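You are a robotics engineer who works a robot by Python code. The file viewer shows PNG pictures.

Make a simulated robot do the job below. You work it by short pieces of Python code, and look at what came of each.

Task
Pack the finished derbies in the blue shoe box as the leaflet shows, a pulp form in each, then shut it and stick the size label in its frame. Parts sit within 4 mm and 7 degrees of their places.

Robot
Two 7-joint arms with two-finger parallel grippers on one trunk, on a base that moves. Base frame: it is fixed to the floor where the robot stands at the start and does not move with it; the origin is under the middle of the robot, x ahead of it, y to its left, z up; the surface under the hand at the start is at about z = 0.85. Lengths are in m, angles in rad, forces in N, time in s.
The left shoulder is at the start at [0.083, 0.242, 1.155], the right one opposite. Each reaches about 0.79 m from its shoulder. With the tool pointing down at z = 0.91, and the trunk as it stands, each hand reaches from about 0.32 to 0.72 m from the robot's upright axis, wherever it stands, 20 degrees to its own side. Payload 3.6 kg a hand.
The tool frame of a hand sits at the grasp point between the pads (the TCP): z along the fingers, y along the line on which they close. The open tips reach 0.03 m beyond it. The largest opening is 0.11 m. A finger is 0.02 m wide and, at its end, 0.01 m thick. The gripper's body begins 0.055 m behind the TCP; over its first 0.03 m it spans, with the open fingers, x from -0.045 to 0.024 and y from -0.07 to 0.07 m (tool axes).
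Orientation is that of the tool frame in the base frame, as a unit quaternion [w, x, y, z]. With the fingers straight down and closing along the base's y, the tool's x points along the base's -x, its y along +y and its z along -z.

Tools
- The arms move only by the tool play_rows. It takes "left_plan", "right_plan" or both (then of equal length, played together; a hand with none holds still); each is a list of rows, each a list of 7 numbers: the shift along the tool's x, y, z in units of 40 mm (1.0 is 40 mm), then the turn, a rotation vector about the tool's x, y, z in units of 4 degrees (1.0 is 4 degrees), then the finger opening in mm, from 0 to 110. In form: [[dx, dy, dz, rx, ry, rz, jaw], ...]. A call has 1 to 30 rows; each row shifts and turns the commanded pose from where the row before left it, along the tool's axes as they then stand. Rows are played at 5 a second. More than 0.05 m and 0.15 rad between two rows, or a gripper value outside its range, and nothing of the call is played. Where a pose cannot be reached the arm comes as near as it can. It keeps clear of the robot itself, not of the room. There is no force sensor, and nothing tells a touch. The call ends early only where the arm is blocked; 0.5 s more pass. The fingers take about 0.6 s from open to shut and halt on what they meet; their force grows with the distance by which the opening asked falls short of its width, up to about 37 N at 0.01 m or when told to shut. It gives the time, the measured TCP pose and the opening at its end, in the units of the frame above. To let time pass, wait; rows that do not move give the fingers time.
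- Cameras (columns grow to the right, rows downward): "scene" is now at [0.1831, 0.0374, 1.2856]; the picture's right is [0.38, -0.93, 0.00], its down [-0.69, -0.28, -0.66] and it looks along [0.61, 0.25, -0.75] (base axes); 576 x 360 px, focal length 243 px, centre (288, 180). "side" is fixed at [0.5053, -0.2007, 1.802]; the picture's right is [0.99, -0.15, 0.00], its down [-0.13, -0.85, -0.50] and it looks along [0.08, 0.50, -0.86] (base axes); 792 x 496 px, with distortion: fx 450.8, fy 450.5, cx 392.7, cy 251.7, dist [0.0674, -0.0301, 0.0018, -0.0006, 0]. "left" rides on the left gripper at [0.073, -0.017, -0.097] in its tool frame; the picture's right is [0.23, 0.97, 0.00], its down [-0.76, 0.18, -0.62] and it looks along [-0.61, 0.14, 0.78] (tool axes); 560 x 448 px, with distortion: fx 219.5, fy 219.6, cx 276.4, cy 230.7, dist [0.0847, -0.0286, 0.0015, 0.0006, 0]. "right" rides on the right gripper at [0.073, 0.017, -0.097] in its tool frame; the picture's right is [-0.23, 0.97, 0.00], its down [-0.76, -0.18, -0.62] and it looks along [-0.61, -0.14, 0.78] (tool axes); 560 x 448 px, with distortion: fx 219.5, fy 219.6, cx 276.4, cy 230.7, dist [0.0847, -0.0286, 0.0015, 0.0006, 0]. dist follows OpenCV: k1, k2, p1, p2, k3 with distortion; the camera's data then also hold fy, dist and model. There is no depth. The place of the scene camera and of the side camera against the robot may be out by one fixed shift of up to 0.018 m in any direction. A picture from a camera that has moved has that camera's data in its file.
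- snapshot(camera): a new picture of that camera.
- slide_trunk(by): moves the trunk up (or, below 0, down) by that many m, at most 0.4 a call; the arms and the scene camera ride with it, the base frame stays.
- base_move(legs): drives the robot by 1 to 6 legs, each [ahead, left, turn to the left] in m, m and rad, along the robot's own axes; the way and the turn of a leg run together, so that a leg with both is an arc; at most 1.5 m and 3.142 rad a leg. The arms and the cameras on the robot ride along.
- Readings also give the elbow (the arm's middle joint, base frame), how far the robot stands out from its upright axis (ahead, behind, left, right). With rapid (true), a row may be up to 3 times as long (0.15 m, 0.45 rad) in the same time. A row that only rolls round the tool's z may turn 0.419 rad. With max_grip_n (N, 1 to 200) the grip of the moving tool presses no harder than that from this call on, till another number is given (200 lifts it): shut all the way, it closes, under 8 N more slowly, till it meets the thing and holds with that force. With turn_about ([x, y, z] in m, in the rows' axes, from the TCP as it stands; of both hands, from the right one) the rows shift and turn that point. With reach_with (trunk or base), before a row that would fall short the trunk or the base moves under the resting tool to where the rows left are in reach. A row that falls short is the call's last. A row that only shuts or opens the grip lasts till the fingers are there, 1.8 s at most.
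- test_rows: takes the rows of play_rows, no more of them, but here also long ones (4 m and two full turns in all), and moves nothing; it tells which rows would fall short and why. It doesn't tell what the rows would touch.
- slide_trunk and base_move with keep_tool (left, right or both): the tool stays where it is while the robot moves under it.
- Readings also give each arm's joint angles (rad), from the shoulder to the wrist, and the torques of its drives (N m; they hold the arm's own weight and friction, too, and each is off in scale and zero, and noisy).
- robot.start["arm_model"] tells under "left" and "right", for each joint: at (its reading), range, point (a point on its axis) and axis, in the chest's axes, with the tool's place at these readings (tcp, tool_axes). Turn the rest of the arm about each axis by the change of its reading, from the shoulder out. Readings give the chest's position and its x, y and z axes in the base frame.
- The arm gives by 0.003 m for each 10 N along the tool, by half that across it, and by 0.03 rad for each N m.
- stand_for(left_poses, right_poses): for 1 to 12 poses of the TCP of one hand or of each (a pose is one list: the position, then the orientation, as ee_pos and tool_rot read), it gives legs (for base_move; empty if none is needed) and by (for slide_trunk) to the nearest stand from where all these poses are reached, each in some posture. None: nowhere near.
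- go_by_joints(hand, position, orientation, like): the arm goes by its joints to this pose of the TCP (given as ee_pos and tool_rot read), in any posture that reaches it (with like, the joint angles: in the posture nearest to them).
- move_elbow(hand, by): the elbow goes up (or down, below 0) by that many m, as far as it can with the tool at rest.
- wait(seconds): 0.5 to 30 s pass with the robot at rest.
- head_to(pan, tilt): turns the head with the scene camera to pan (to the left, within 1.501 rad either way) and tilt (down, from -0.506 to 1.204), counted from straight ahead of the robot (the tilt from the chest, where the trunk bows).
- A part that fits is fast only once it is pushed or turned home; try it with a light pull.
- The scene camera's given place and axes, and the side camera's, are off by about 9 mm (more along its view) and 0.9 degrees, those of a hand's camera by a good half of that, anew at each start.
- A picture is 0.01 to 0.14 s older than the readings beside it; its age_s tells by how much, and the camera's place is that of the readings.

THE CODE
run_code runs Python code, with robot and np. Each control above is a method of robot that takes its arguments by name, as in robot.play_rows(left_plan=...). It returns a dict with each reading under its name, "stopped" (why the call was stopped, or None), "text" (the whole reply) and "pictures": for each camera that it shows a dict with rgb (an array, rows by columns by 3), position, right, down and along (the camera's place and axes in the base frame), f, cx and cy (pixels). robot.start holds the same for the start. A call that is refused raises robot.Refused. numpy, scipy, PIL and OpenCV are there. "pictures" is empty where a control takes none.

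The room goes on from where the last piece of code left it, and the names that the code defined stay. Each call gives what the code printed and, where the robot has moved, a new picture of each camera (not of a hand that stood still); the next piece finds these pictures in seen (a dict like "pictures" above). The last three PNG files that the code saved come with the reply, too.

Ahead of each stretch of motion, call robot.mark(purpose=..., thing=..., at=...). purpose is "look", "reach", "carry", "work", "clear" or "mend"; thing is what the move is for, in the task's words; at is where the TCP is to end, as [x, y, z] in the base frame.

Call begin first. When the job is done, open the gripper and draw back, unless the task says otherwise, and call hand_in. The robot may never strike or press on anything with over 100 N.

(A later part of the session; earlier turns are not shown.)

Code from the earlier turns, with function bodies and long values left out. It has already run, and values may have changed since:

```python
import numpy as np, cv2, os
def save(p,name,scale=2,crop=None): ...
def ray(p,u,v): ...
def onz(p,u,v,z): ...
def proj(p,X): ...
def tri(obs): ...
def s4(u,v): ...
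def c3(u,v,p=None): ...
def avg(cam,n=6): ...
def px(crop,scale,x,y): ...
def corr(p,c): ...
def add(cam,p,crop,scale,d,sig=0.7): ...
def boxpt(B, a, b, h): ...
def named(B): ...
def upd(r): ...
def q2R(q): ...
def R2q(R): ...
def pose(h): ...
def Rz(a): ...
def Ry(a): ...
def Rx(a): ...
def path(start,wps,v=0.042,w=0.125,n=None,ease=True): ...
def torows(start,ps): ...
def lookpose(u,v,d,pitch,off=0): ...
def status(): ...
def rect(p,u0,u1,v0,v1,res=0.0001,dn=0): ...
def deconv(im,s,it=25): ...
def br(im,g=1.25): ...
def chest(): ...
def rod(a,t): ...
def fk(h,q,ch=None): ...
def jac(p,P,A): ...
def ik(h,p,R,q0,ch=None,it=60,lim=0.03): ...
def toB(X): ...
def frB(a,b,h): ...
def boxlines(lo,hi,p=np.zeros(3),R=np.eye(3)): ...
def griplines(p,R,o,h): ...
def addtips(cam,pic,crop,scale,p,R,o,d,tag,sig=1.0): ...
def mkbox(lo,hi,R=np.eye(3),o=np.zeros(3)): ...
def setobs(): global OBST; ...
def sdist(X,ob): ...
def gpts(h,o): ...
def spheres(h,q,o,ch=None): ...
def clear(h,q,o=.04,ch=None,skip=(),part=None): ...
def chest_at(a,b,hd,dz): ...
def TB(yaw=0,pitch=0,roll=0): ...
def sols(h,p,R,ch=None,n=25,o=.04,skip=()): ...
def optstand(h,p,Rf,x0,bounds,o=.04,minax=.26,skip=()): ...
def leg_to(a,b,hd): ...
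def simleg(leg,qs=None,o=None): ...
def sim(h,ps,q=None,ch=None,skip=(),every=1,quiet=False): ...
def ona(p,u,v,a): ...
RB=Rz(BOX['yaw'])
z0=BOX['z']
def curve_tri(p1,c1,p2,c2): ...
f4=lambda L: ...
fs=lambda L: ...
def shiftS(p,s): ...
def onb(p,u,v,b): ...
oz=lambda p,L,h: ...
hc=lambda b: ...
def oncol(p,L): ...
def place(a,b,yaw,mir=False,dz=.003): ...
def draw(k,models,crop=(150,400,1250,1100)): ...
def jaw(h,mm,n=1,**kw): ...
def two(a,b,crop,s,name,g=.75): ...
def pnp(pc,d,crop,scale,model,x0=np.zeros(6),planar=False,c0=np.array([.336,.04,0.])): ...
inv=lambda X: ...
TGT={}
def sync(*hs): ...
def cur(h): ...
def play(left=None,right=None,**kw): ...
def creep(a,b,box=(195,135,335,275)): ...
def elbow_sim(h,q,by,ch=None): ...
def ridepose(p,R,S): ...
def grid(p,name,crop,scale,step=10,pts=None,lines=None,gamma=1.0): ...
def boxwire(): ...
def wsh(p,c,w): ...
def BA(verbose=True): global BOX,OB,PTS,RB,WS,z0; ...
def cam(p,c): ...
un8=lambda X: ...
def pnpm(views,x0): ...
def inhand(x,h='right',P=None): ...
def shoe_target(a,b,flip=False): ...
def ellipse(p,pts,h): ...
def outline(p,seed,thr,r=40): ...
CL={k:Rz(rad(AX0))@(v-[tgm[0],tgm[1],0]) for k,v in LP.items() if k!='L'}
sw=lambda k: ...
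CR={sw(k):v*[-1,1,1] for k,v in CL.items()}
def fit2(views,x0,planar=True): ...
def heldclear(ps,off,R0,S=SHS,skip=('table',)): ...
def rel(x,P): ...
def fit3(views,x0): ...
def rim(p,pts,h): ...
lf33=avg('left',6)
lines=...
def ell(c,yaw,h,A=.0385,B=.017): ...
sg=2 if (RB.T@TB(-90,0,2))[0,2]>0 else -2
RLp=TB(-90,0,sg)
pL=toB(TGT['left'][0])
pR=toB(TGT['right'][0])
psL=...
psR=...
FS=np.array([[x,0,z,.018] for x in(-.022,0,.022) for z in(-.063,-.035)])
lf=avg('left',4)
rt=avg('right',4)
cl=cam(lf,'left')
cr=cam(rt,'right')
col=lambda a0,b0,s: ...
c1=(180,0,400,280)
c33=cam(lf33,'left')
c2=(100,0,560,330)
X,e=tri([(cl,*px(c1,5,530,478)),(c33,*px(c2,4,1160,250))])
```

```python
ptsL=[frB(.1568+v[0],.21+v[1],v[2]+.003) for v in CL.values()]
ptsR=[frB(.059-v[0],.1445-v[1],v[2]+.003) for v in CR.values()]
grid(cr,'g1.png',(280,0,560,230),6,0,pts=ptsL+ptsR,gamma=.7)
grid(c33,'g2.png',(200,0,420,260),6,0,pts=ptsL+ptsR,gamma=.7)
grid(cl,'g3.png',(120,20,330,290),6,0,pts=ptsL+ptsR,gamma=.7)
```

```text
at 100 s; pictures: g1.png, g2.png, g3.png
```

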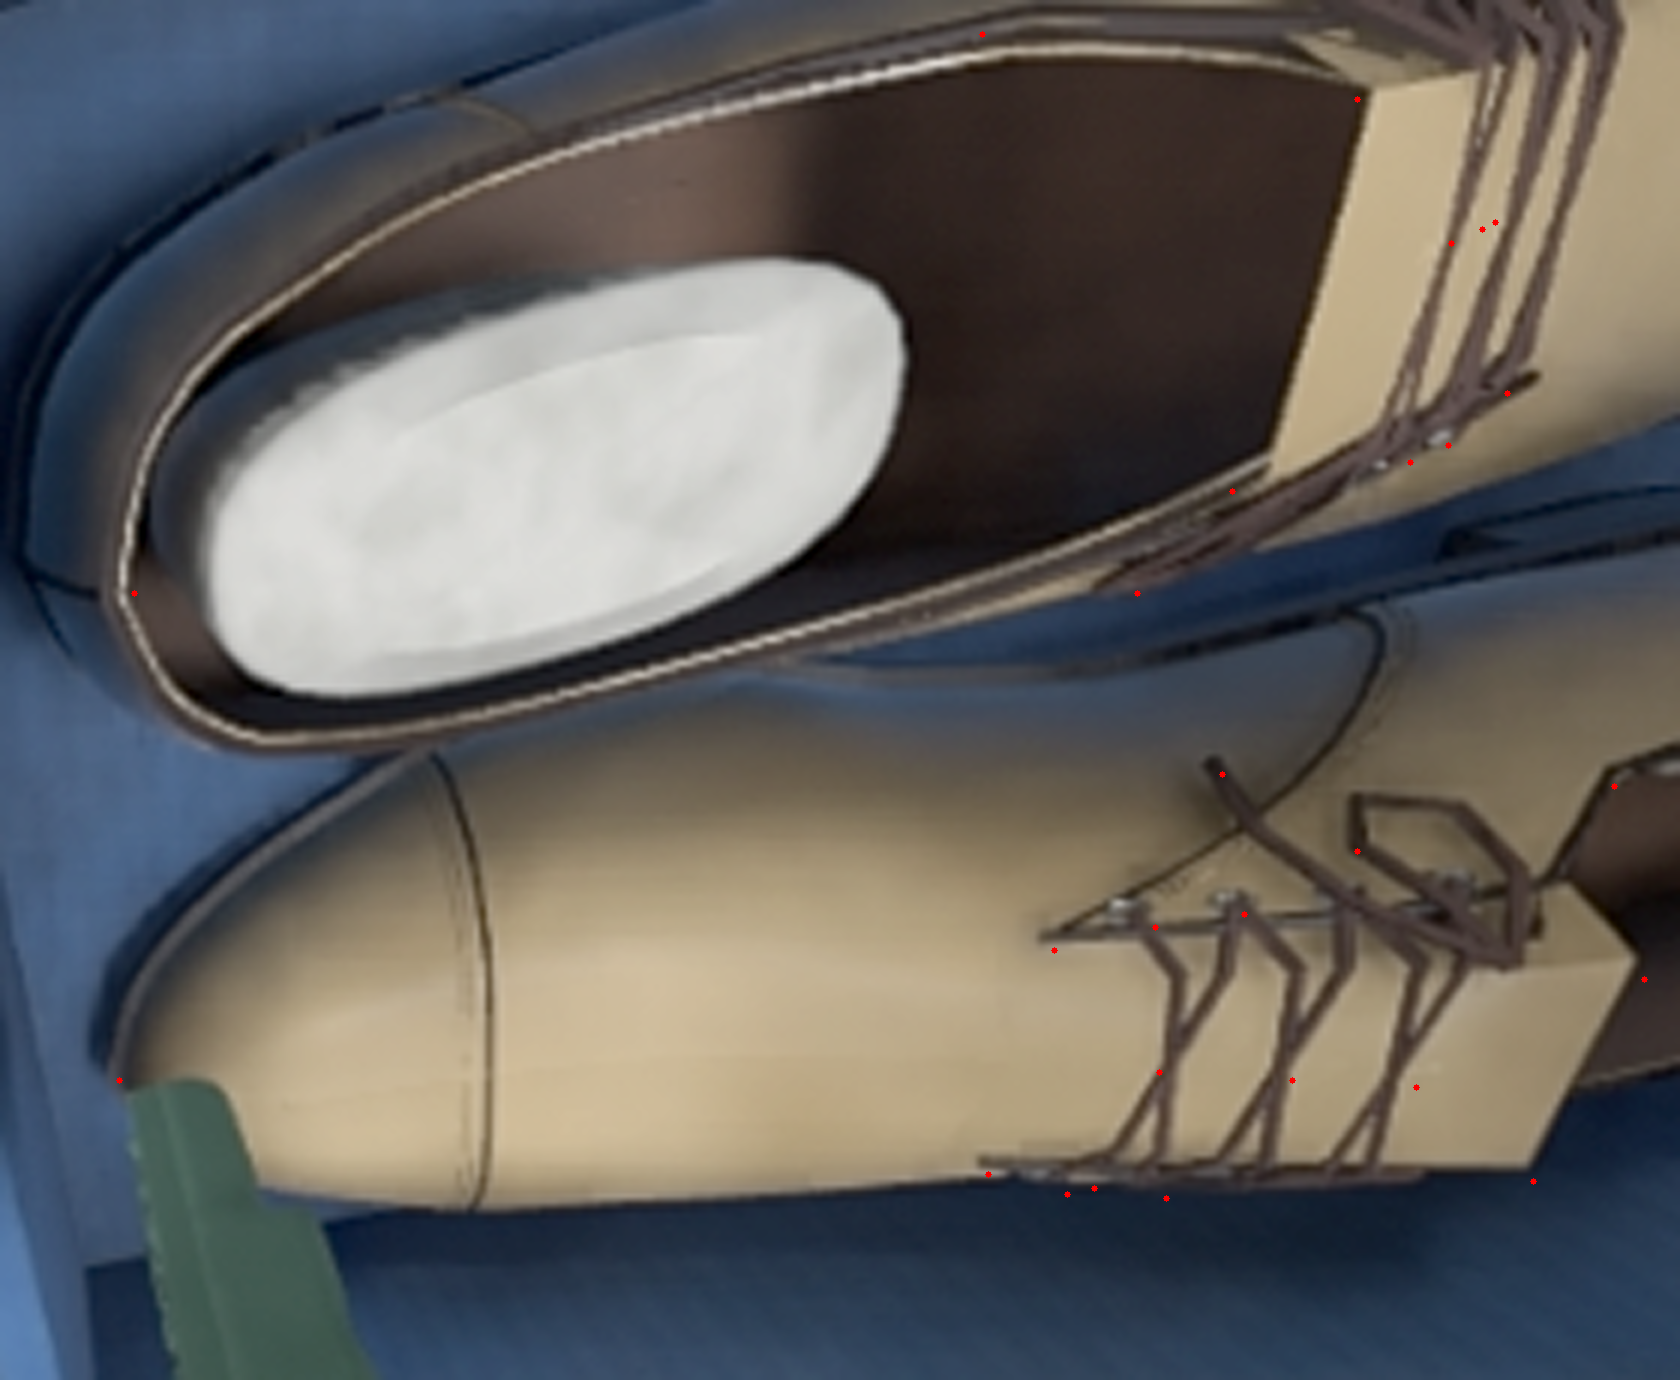

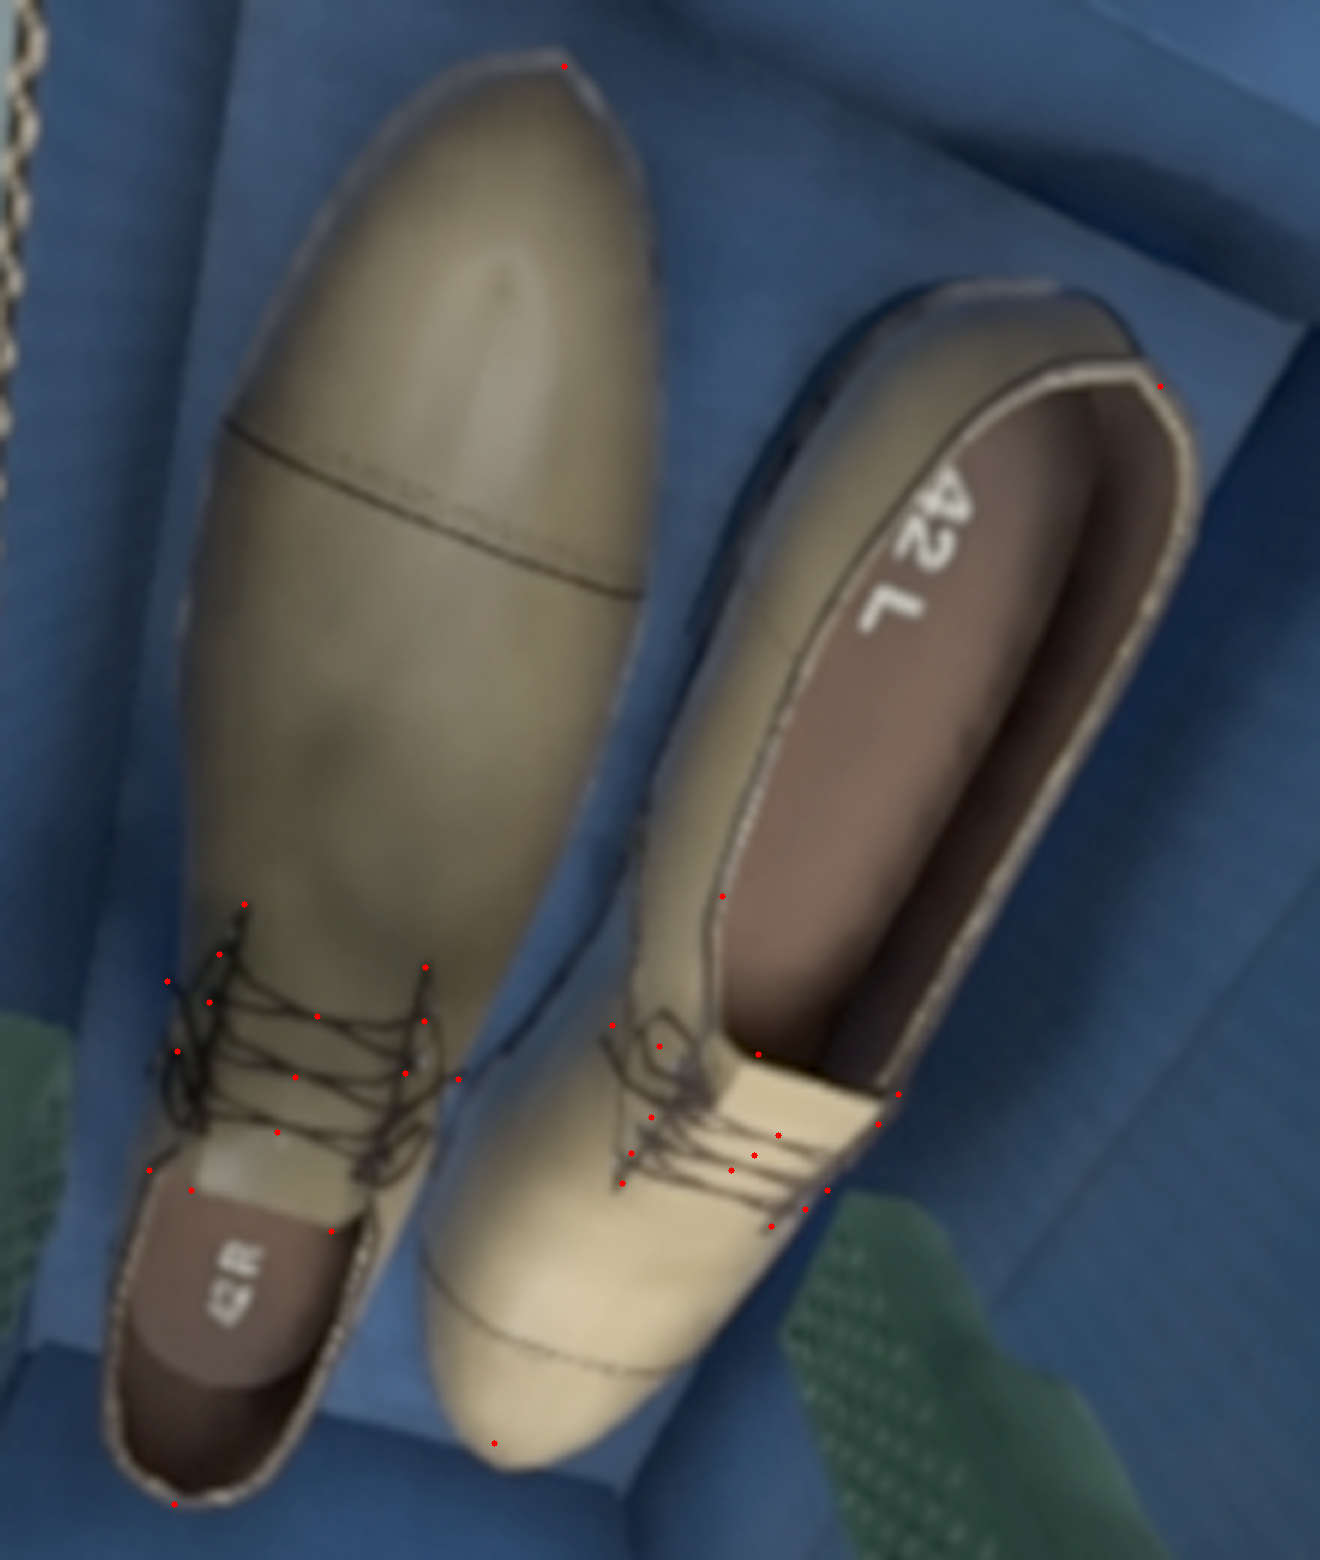

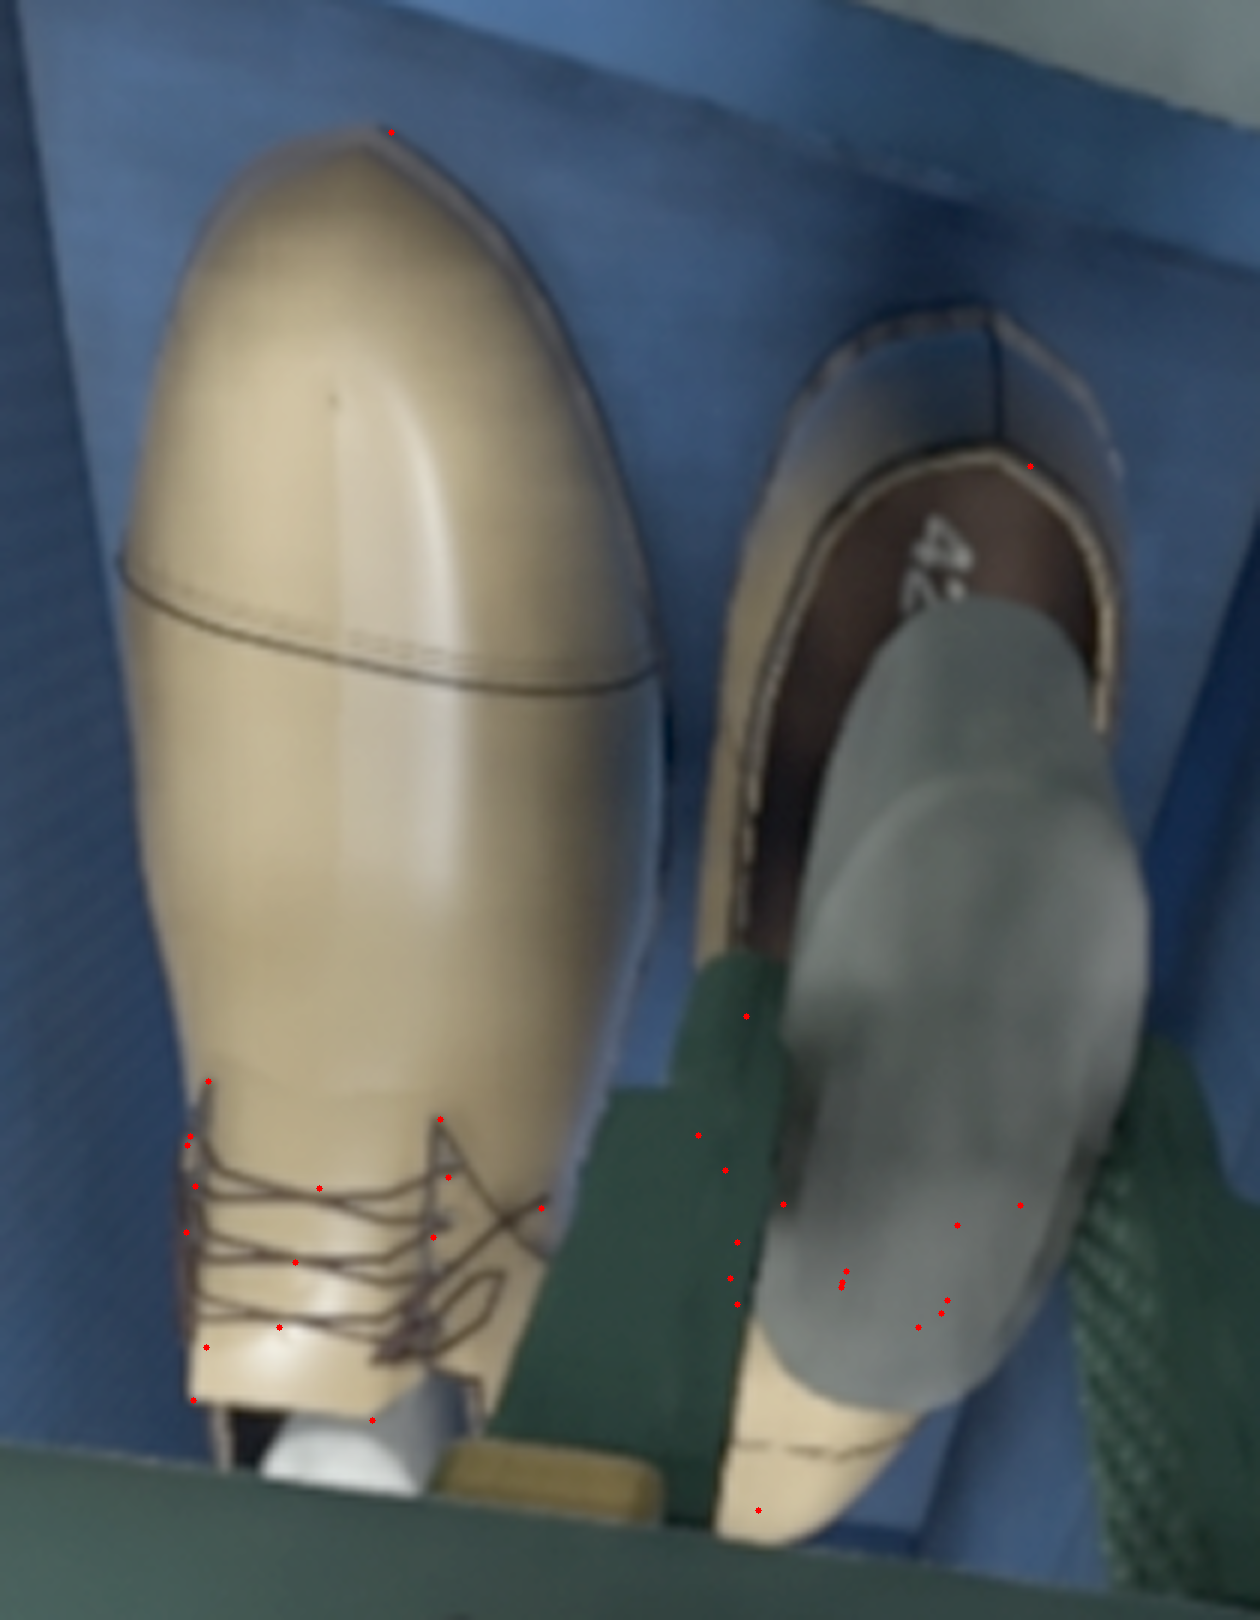

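```python
eR=pose('right')[0]-TGT['right'][0]; eL=pose('left')[0]-TGT['left'][0]; print(eR,eL)
psL=path(cur('left'),[(frB(.1495,.2732,.16)-eL,RLp,29),(frB(.1495,.2732,.110)-eL,RLp,29)],n=6)
psR=path(cur('right'),[(frB(.107,.005,.118)-eR,TB(0),28)],n=6)
robot.mark(purpose='carry',thing='pulp form',at=psL[-1][0].tolist())
r=play(left=psL,right=psR); status()
print(toB(pose('left')[0]).round(4),toB(pose('right')[0]).round(4))
lf=avg('left',4); rt=avg('right',4)
cl=cam(lf,'left');cr=cam(rt,'right')
grid(cl,'g1.png',(200,60,360,290),6,0,pts=ptsL,gamma=.6)
grid(cr,'g2.png',(180,60,400,290),4,0,gamma=.7)
```

```text
[-0.0017  0.0006 -0.0015] [-0.0005  0.0008 -0.0018]
left err mm [-0.7  1.8 -0.5] deg [ 0.13  0.21 -0.18] open 0.031
right err mm [-0.8  1.9 -2.1] deg [-0.17  0.32  0.12] open 0.0279
left [0.4965 0.3246 0.9623] open 0.031 q [ 1.26  0.37 -1.65  1.62  1.68 -1.66  0.66] elbow [0.4137, 0.5942, 1.2143]
right [0.5447 0.0574 0.9684] open 0.0279 q [ 1.5   0.55 -1.94  1.43  1.91 -1.34  0.86] elbow [0.3436, -0.1085, 1.2823]
t 102.3 base [0.0646, 0.2954, -0.085] trunk [-0.441, 0.322] chest [0.0852, 0.2949, 1.3266] [0.9946, -0.0896, -0.0518]
[0.1497 0.2743 0.1114] [0.1083 0.0059 0.1175]
at 102 s; pictures: scene, right, left, side, g1.png, g2.png
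```

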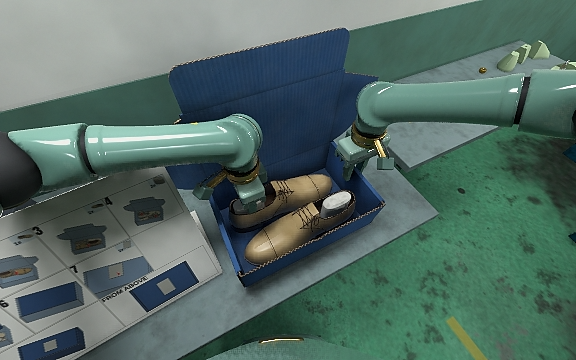

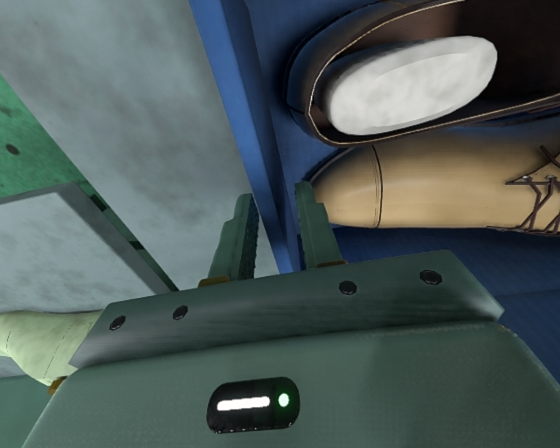

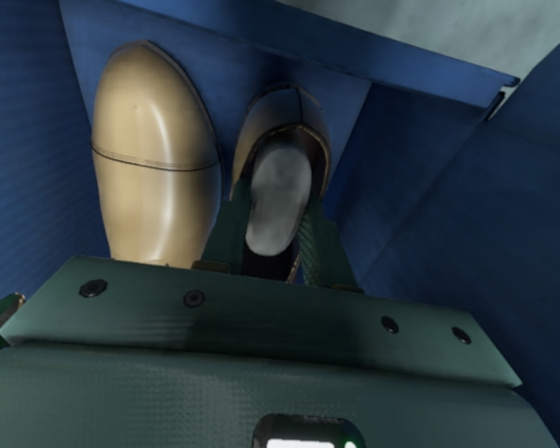

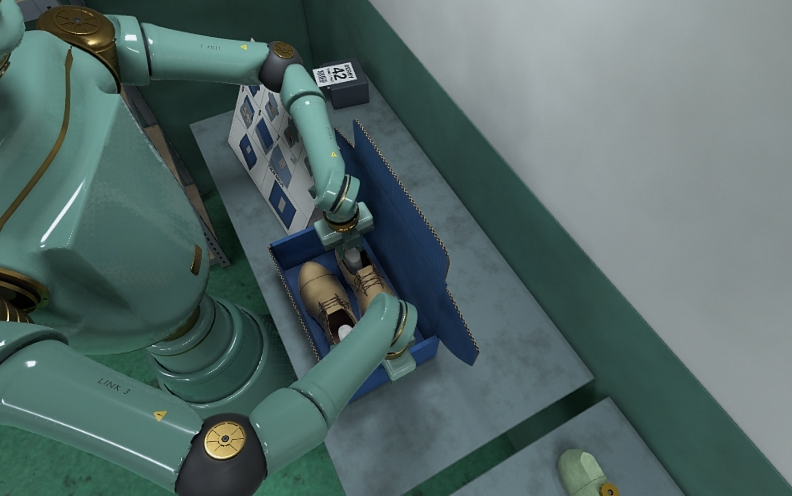

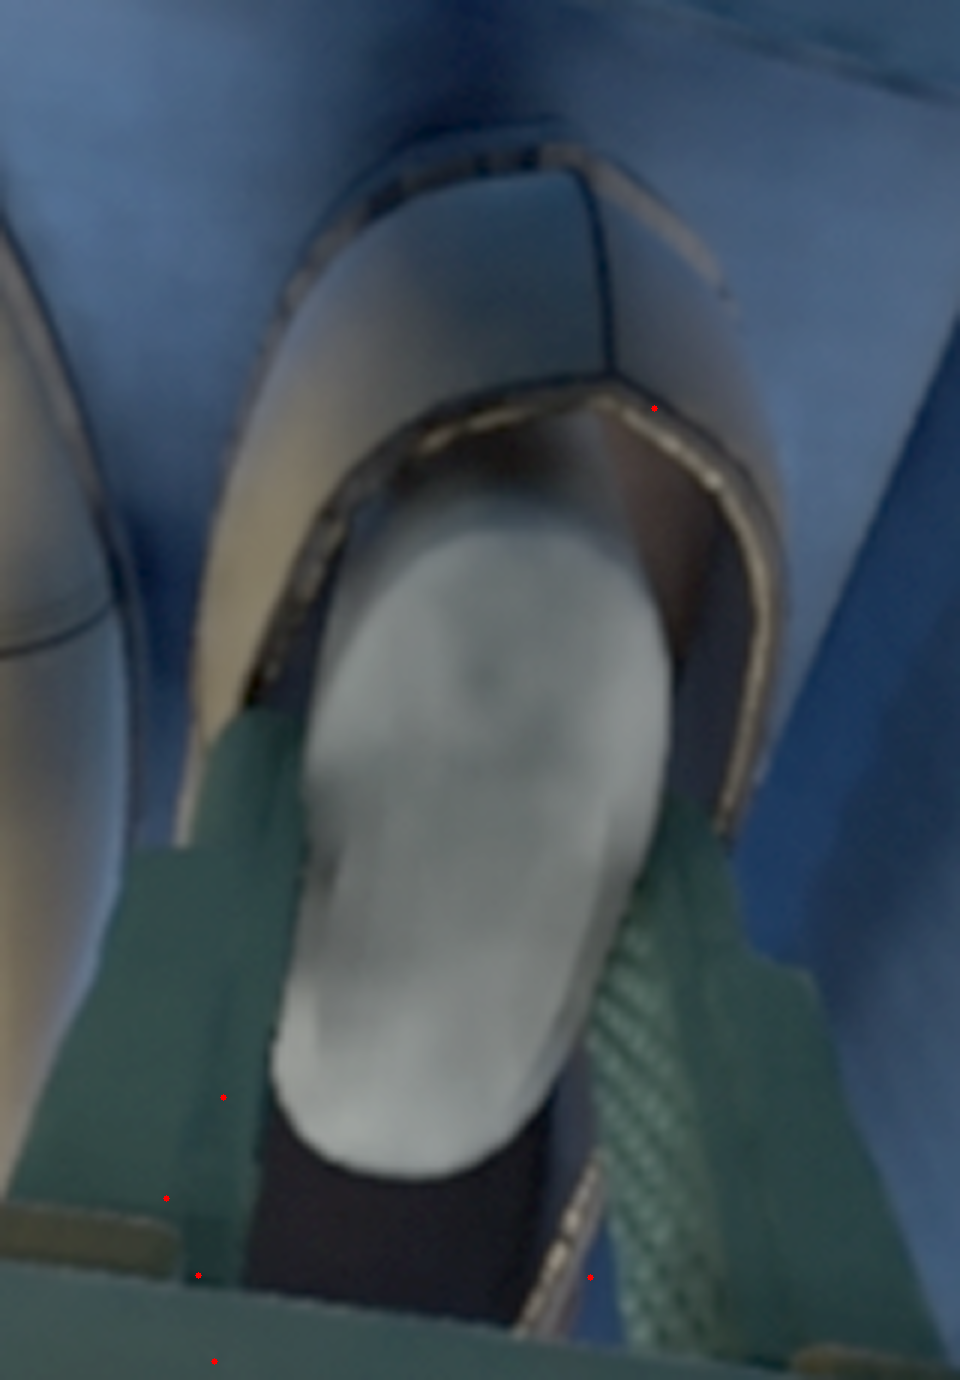

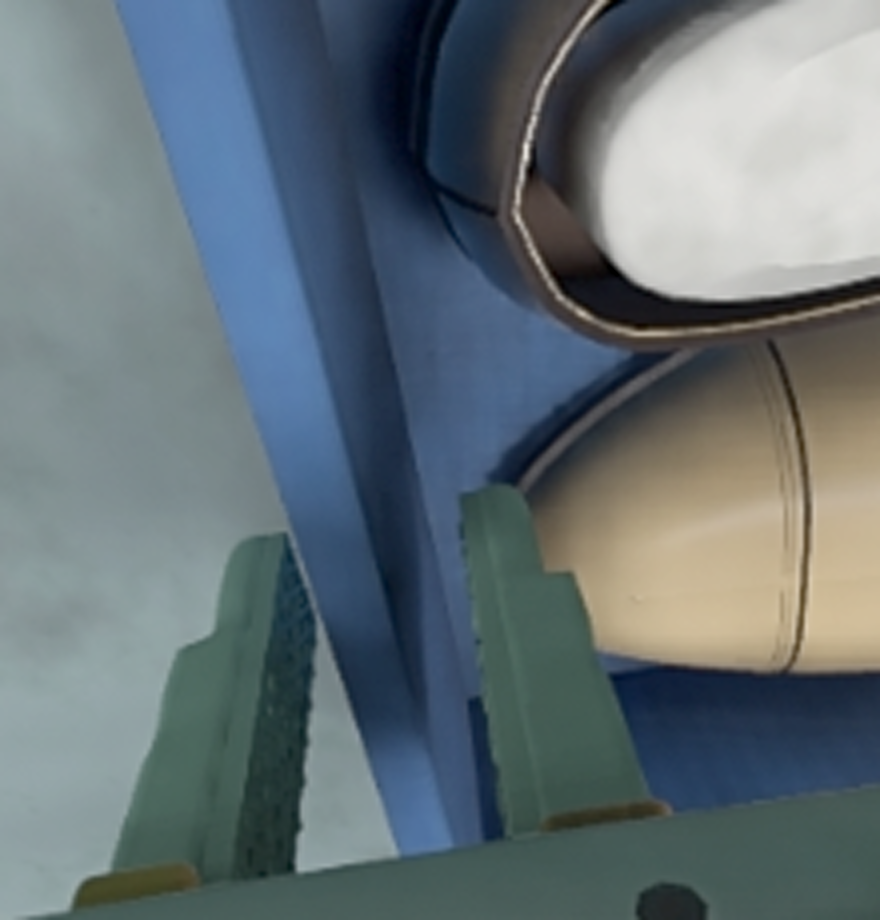

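```python
eL=pose('left')[0]-TGT['left'][0]
A=frB(.150,.2735,.1098)-eL
ps=[(A,RLp,29),(A,RLp,29),(A,RLp,38),(A+[0,0,.001],RLp,50),(frB(.152,.2735,.112)-eL,RLp,66),(frB(.154,.2735,.112)-eL,RLp,72),(frB(.155,.2735,.106)-eL,RLp,72),(frB(.155,.2735,.098)-eL,RLp,72)]
robot.mark(purpose='carry',thing='pulp form',at=A.tolist())
r=play(left=ps); print(toB(pose('left')[0]).round(4))
lf=avg('left',4);cl=cam(lf,'left')
grid(cl,'g1.png',(180,60,380,290),6,0,pts=ptsL,lines=[ell((.153,.273),90,.092)],gamma=.6)
sc=avg('scene',3); save(sc,'sc.png',7,(200,150,390,280))
```

```text
left err mm [-0.8  1.6 -0.3] deg [ 0.17  0.47 -0.18] open 0.0725
[0.1548 0.2733 0.0982]
at 105 s; pictures: scene, left, side, g1.png, sc.png
```

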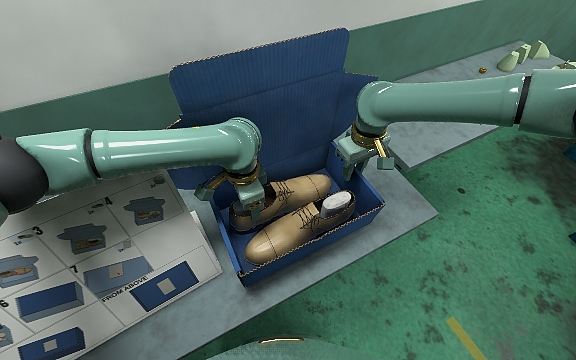

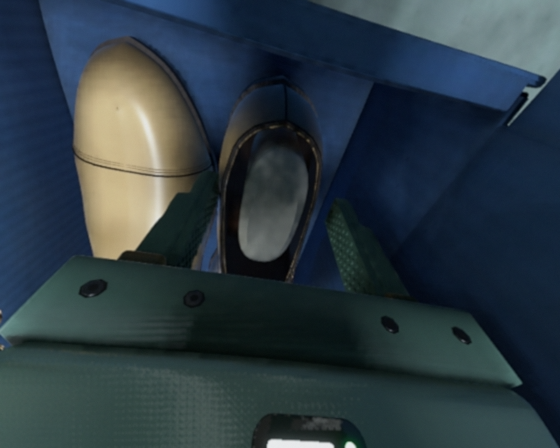

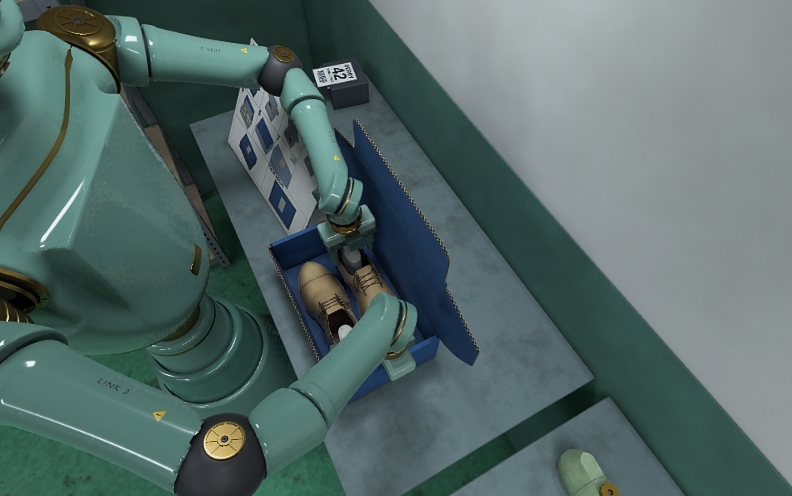

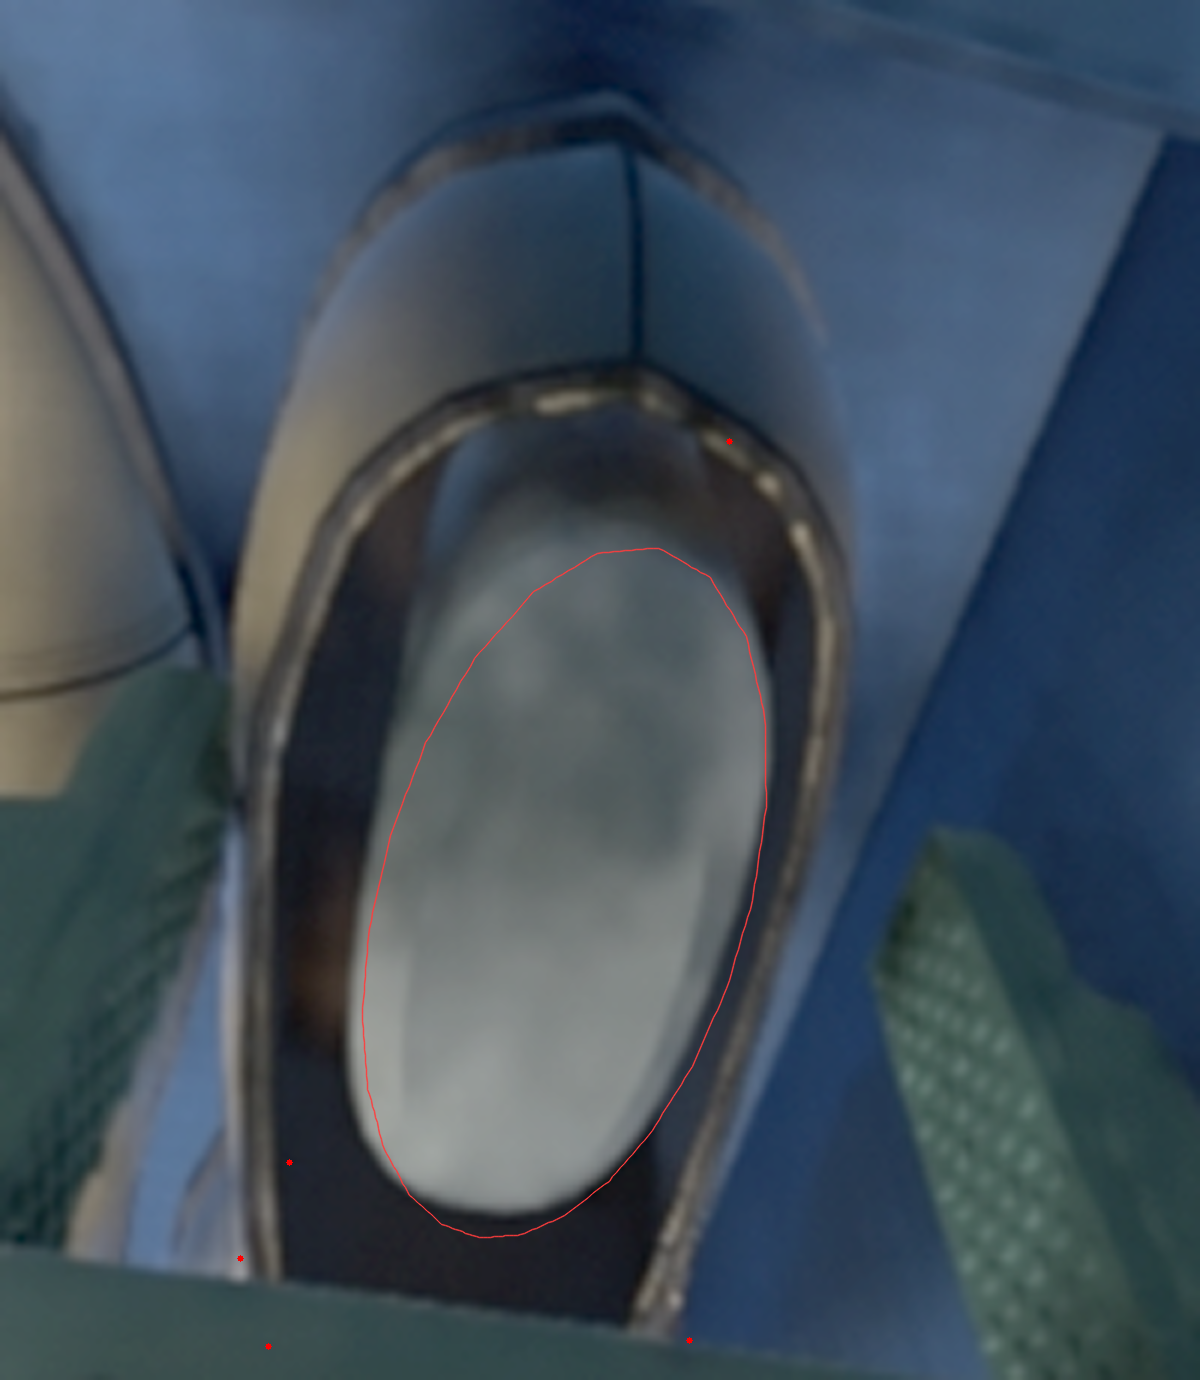

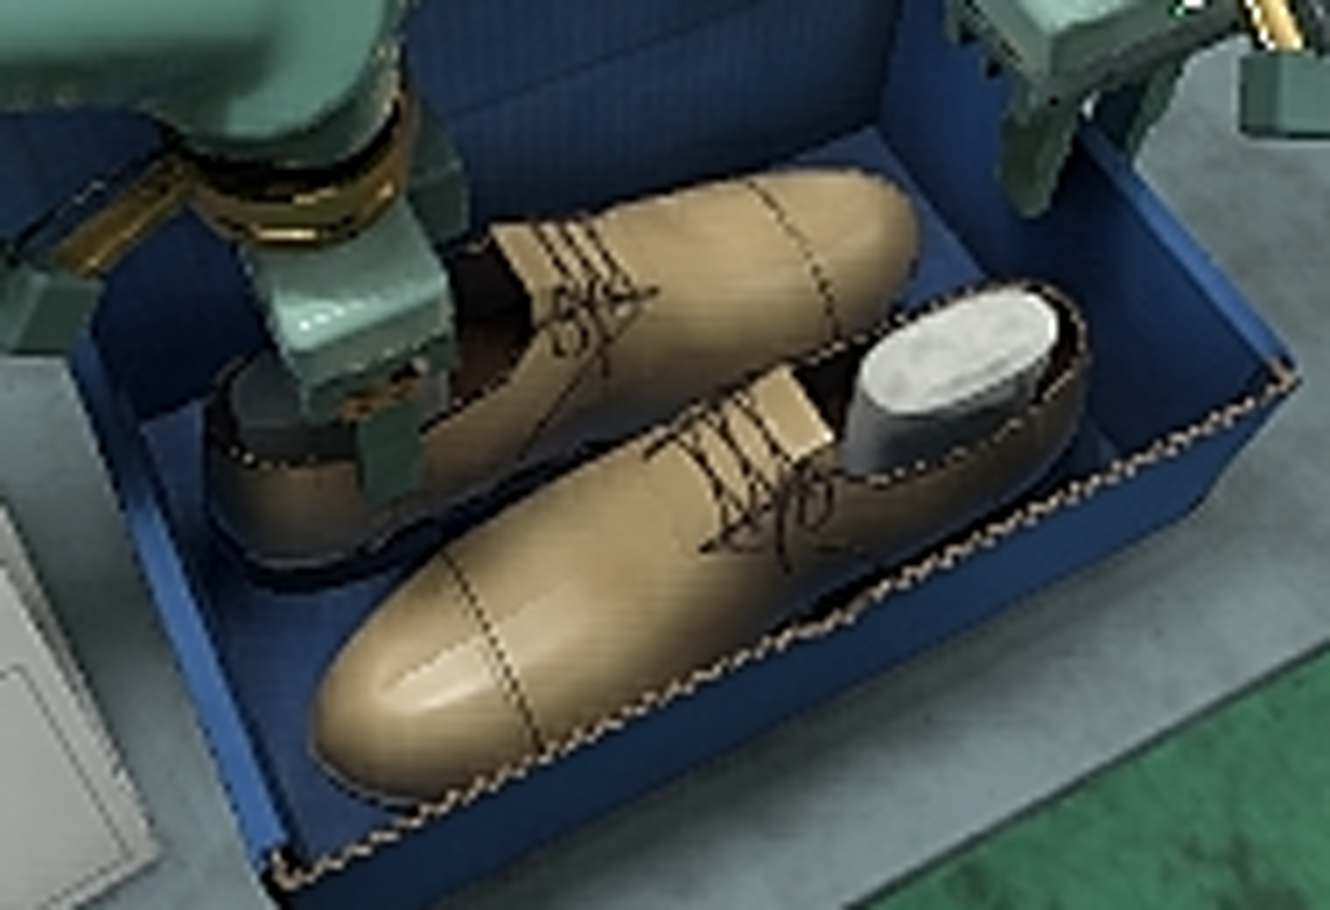

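```python
c1=(180,60,380,290)
print('heel before',toB(onz(cl,*px(c1,6,635,398),z0+.087)).round(4),'corner',toB(onz(cl,*px(c1,6,1165,140),z0+.003)).round(4))
p,R,j=cur('left')
robot.mark(purpose='work',thing='left derby',at=p.tolist())
r=play(left=[(p,R,x) for x in(68,64,60,56,56)]); print(toB(pose('left')[0]).round(4))
lf=avg('left',4);cl=cam(lf,'left');rt=avg('right',4);cr=cam(rt,'right')
grid(cl,'g1.png',(180,60,380,290),6,0,pts=ptsL,lines=[ell((.1568,.273),90,.092)],gamma=.6)
grid(cr,'g2.png',(280,0,560,260),5,0,pts=ptsL+ptsR,gamma=.7)
```

```text
heel before [0.1494 0.3199 0.087 ] corner [0.2137 0.3412 0.003 ]
left err mm [-0.1  1.7 -1.6] deg [ 0.1   0.37 -0.18] open 0.0615
[0.1555 0.2732 0.0969]
at 106 s; pictures: scene, left, side, g1.png, g2.png
```

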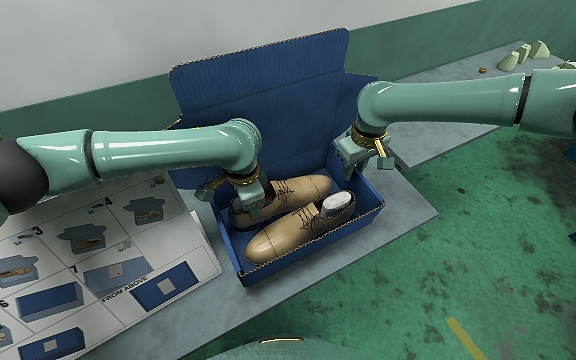

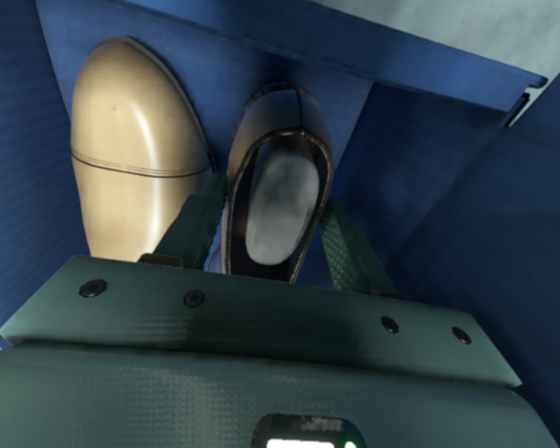

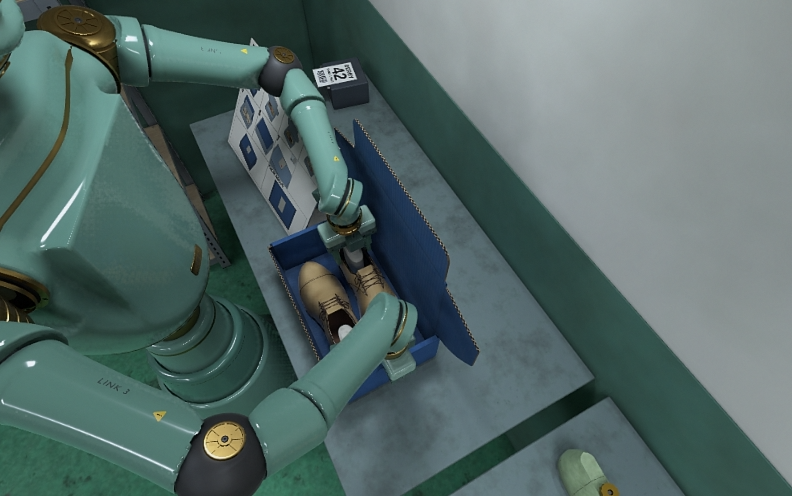

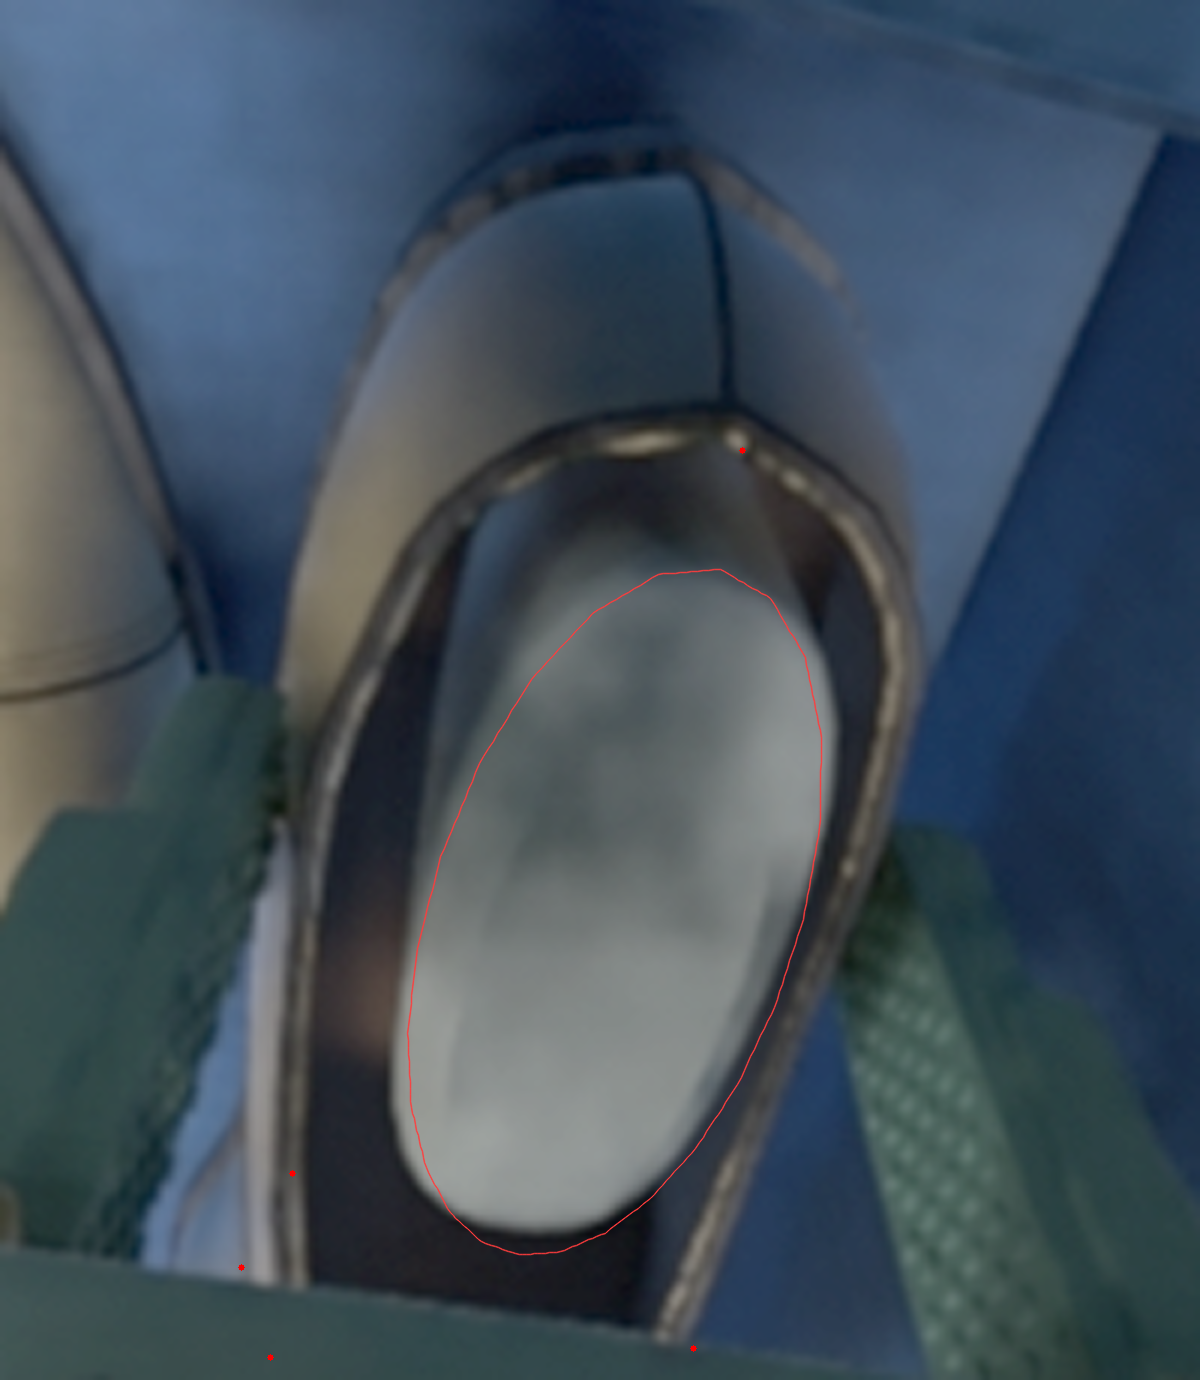

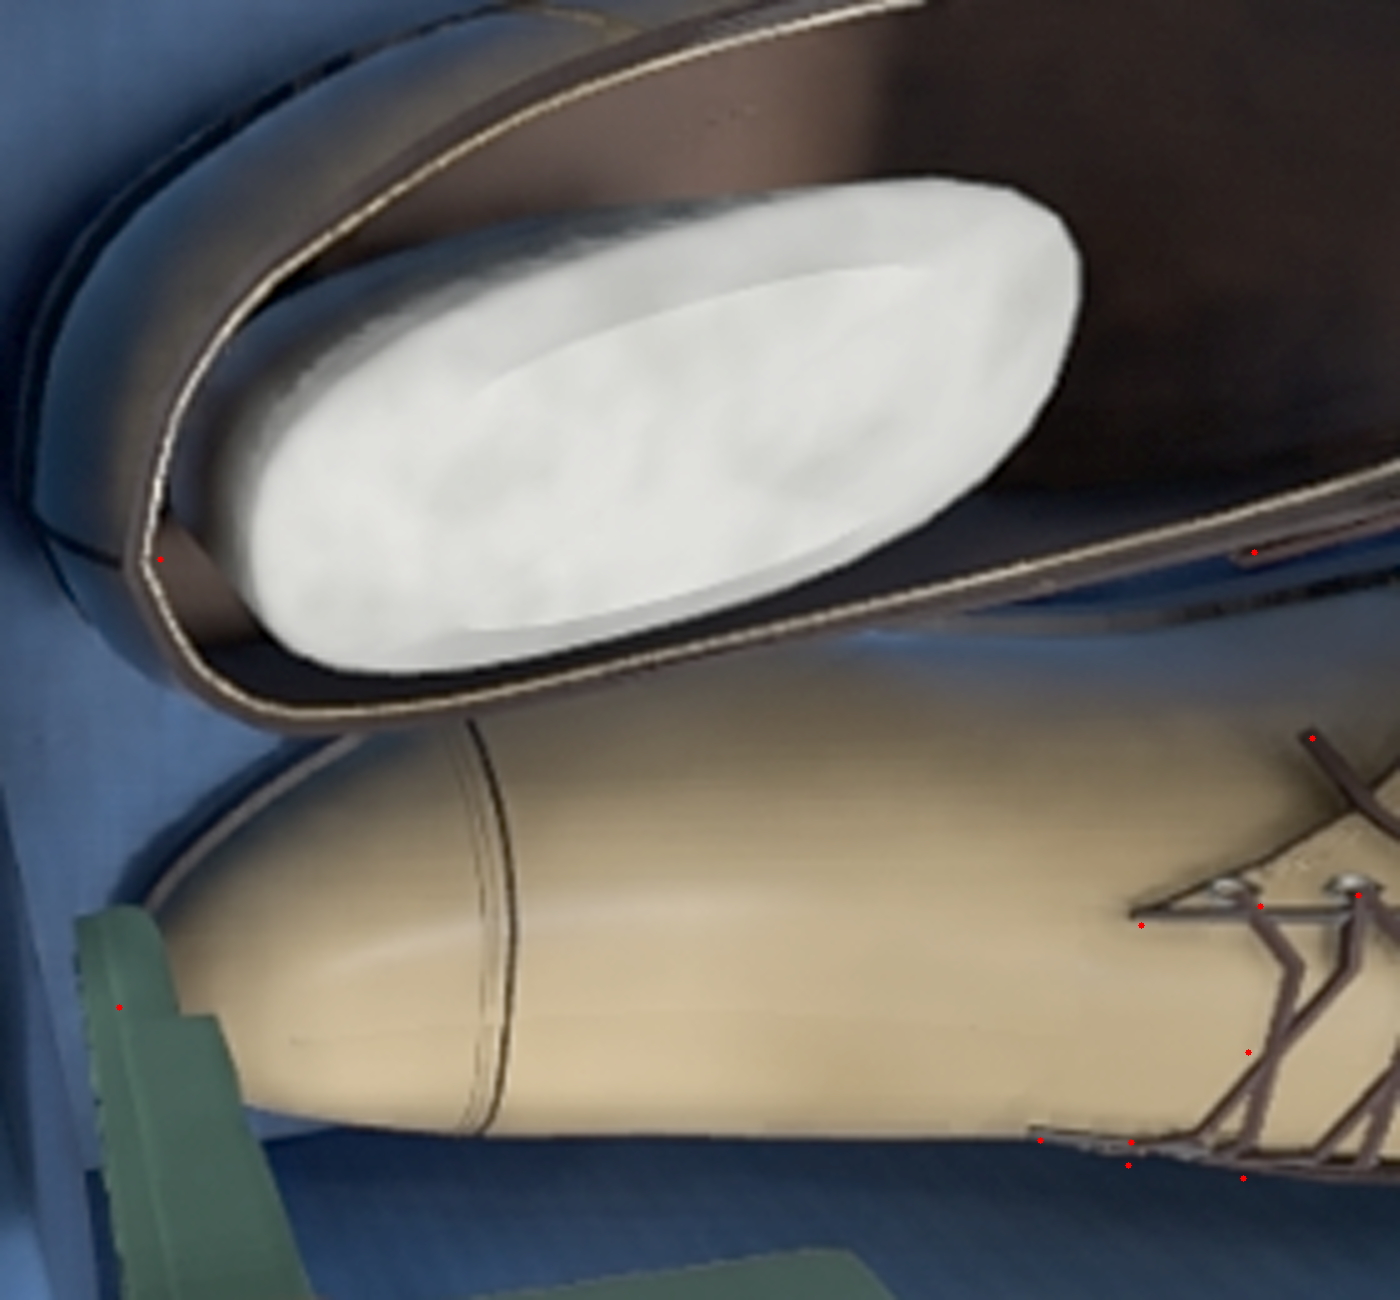

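```python
p,R,j=cur('left');pb=toB(p)
psL=[(p,R,72),(p,R,76)]+path((p,R,76),[(frB(pb[0]-.001,pb[1],.15),RLp,76),(frB(.125,.285,.235),TB(-90),50),(frB(.09,.33,.32),TB(-90),24)])
pr,Rr,j=cur('right');pr=pr+RB@np.array([0,-.0006,0])
psR=[(pr,Rr,x) for x in np.clip(np.linspace(28+12,2,len(psL)),2,28)]
sim('left',psL,quiet=True)
robot.mark(purpose='clear',thing='pulp form',at=psL[-1][0].tolist())
sdA=avg('side',6)
r=play(left=psL,right=psR); status()
sdB=avg('side',6);lf=avg('left',4);rt=avg('right',4);cl=cam(lf,'left');cr=cam(rt,'right')
lf44=lf
grid(cl,'g1.png',(230,60,420,290),6,0,pts=ptsL+ptsR,lines=[ell((.1568,.273),90,.092),ell((.059,.082),90,.092)],gamma=.6)
grid(cam(sdB,'side'),'g2.png',(255,190,455,410),6,0,pts=ptsL+ptsR,lines=lines[:1],gamma=.7)
```

```text
worst (np.float64(0.0024783466527067005), 'lid', 50)
left err mm [-0.8  0.2 -2.6] deg [-0.07 -0.09 -0.19] open 0.0238
right err mm [-2.   0.5 -2.7] deg [-0.15  0.21  0.12] open 0.0103
left [0.4211 0.3581 1.1683] open 0.0238 q [ 1.76  0.56 -1.6   2.13  2.29 -1.87  1.  ] elbow [0.4146, 0.6491, 1.3643]
right [0.5437 0.0555 0.9678] open 0.0103 q [ 1.51  0.55 -1.94  1.43  1.9  -1.34  0.87] elbow [0.3432, -0.1125, 1.2828]
t 108.6 base [0.0646, 0.2953, -0.087] trunk [-0.441, 0.322] chest [0.0855, 0.2946, 1.3265] [0.9946, -0.0897, -0.0521]
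at 109 s; pictures: scene, right, left, side, g1.png, g2.png
```

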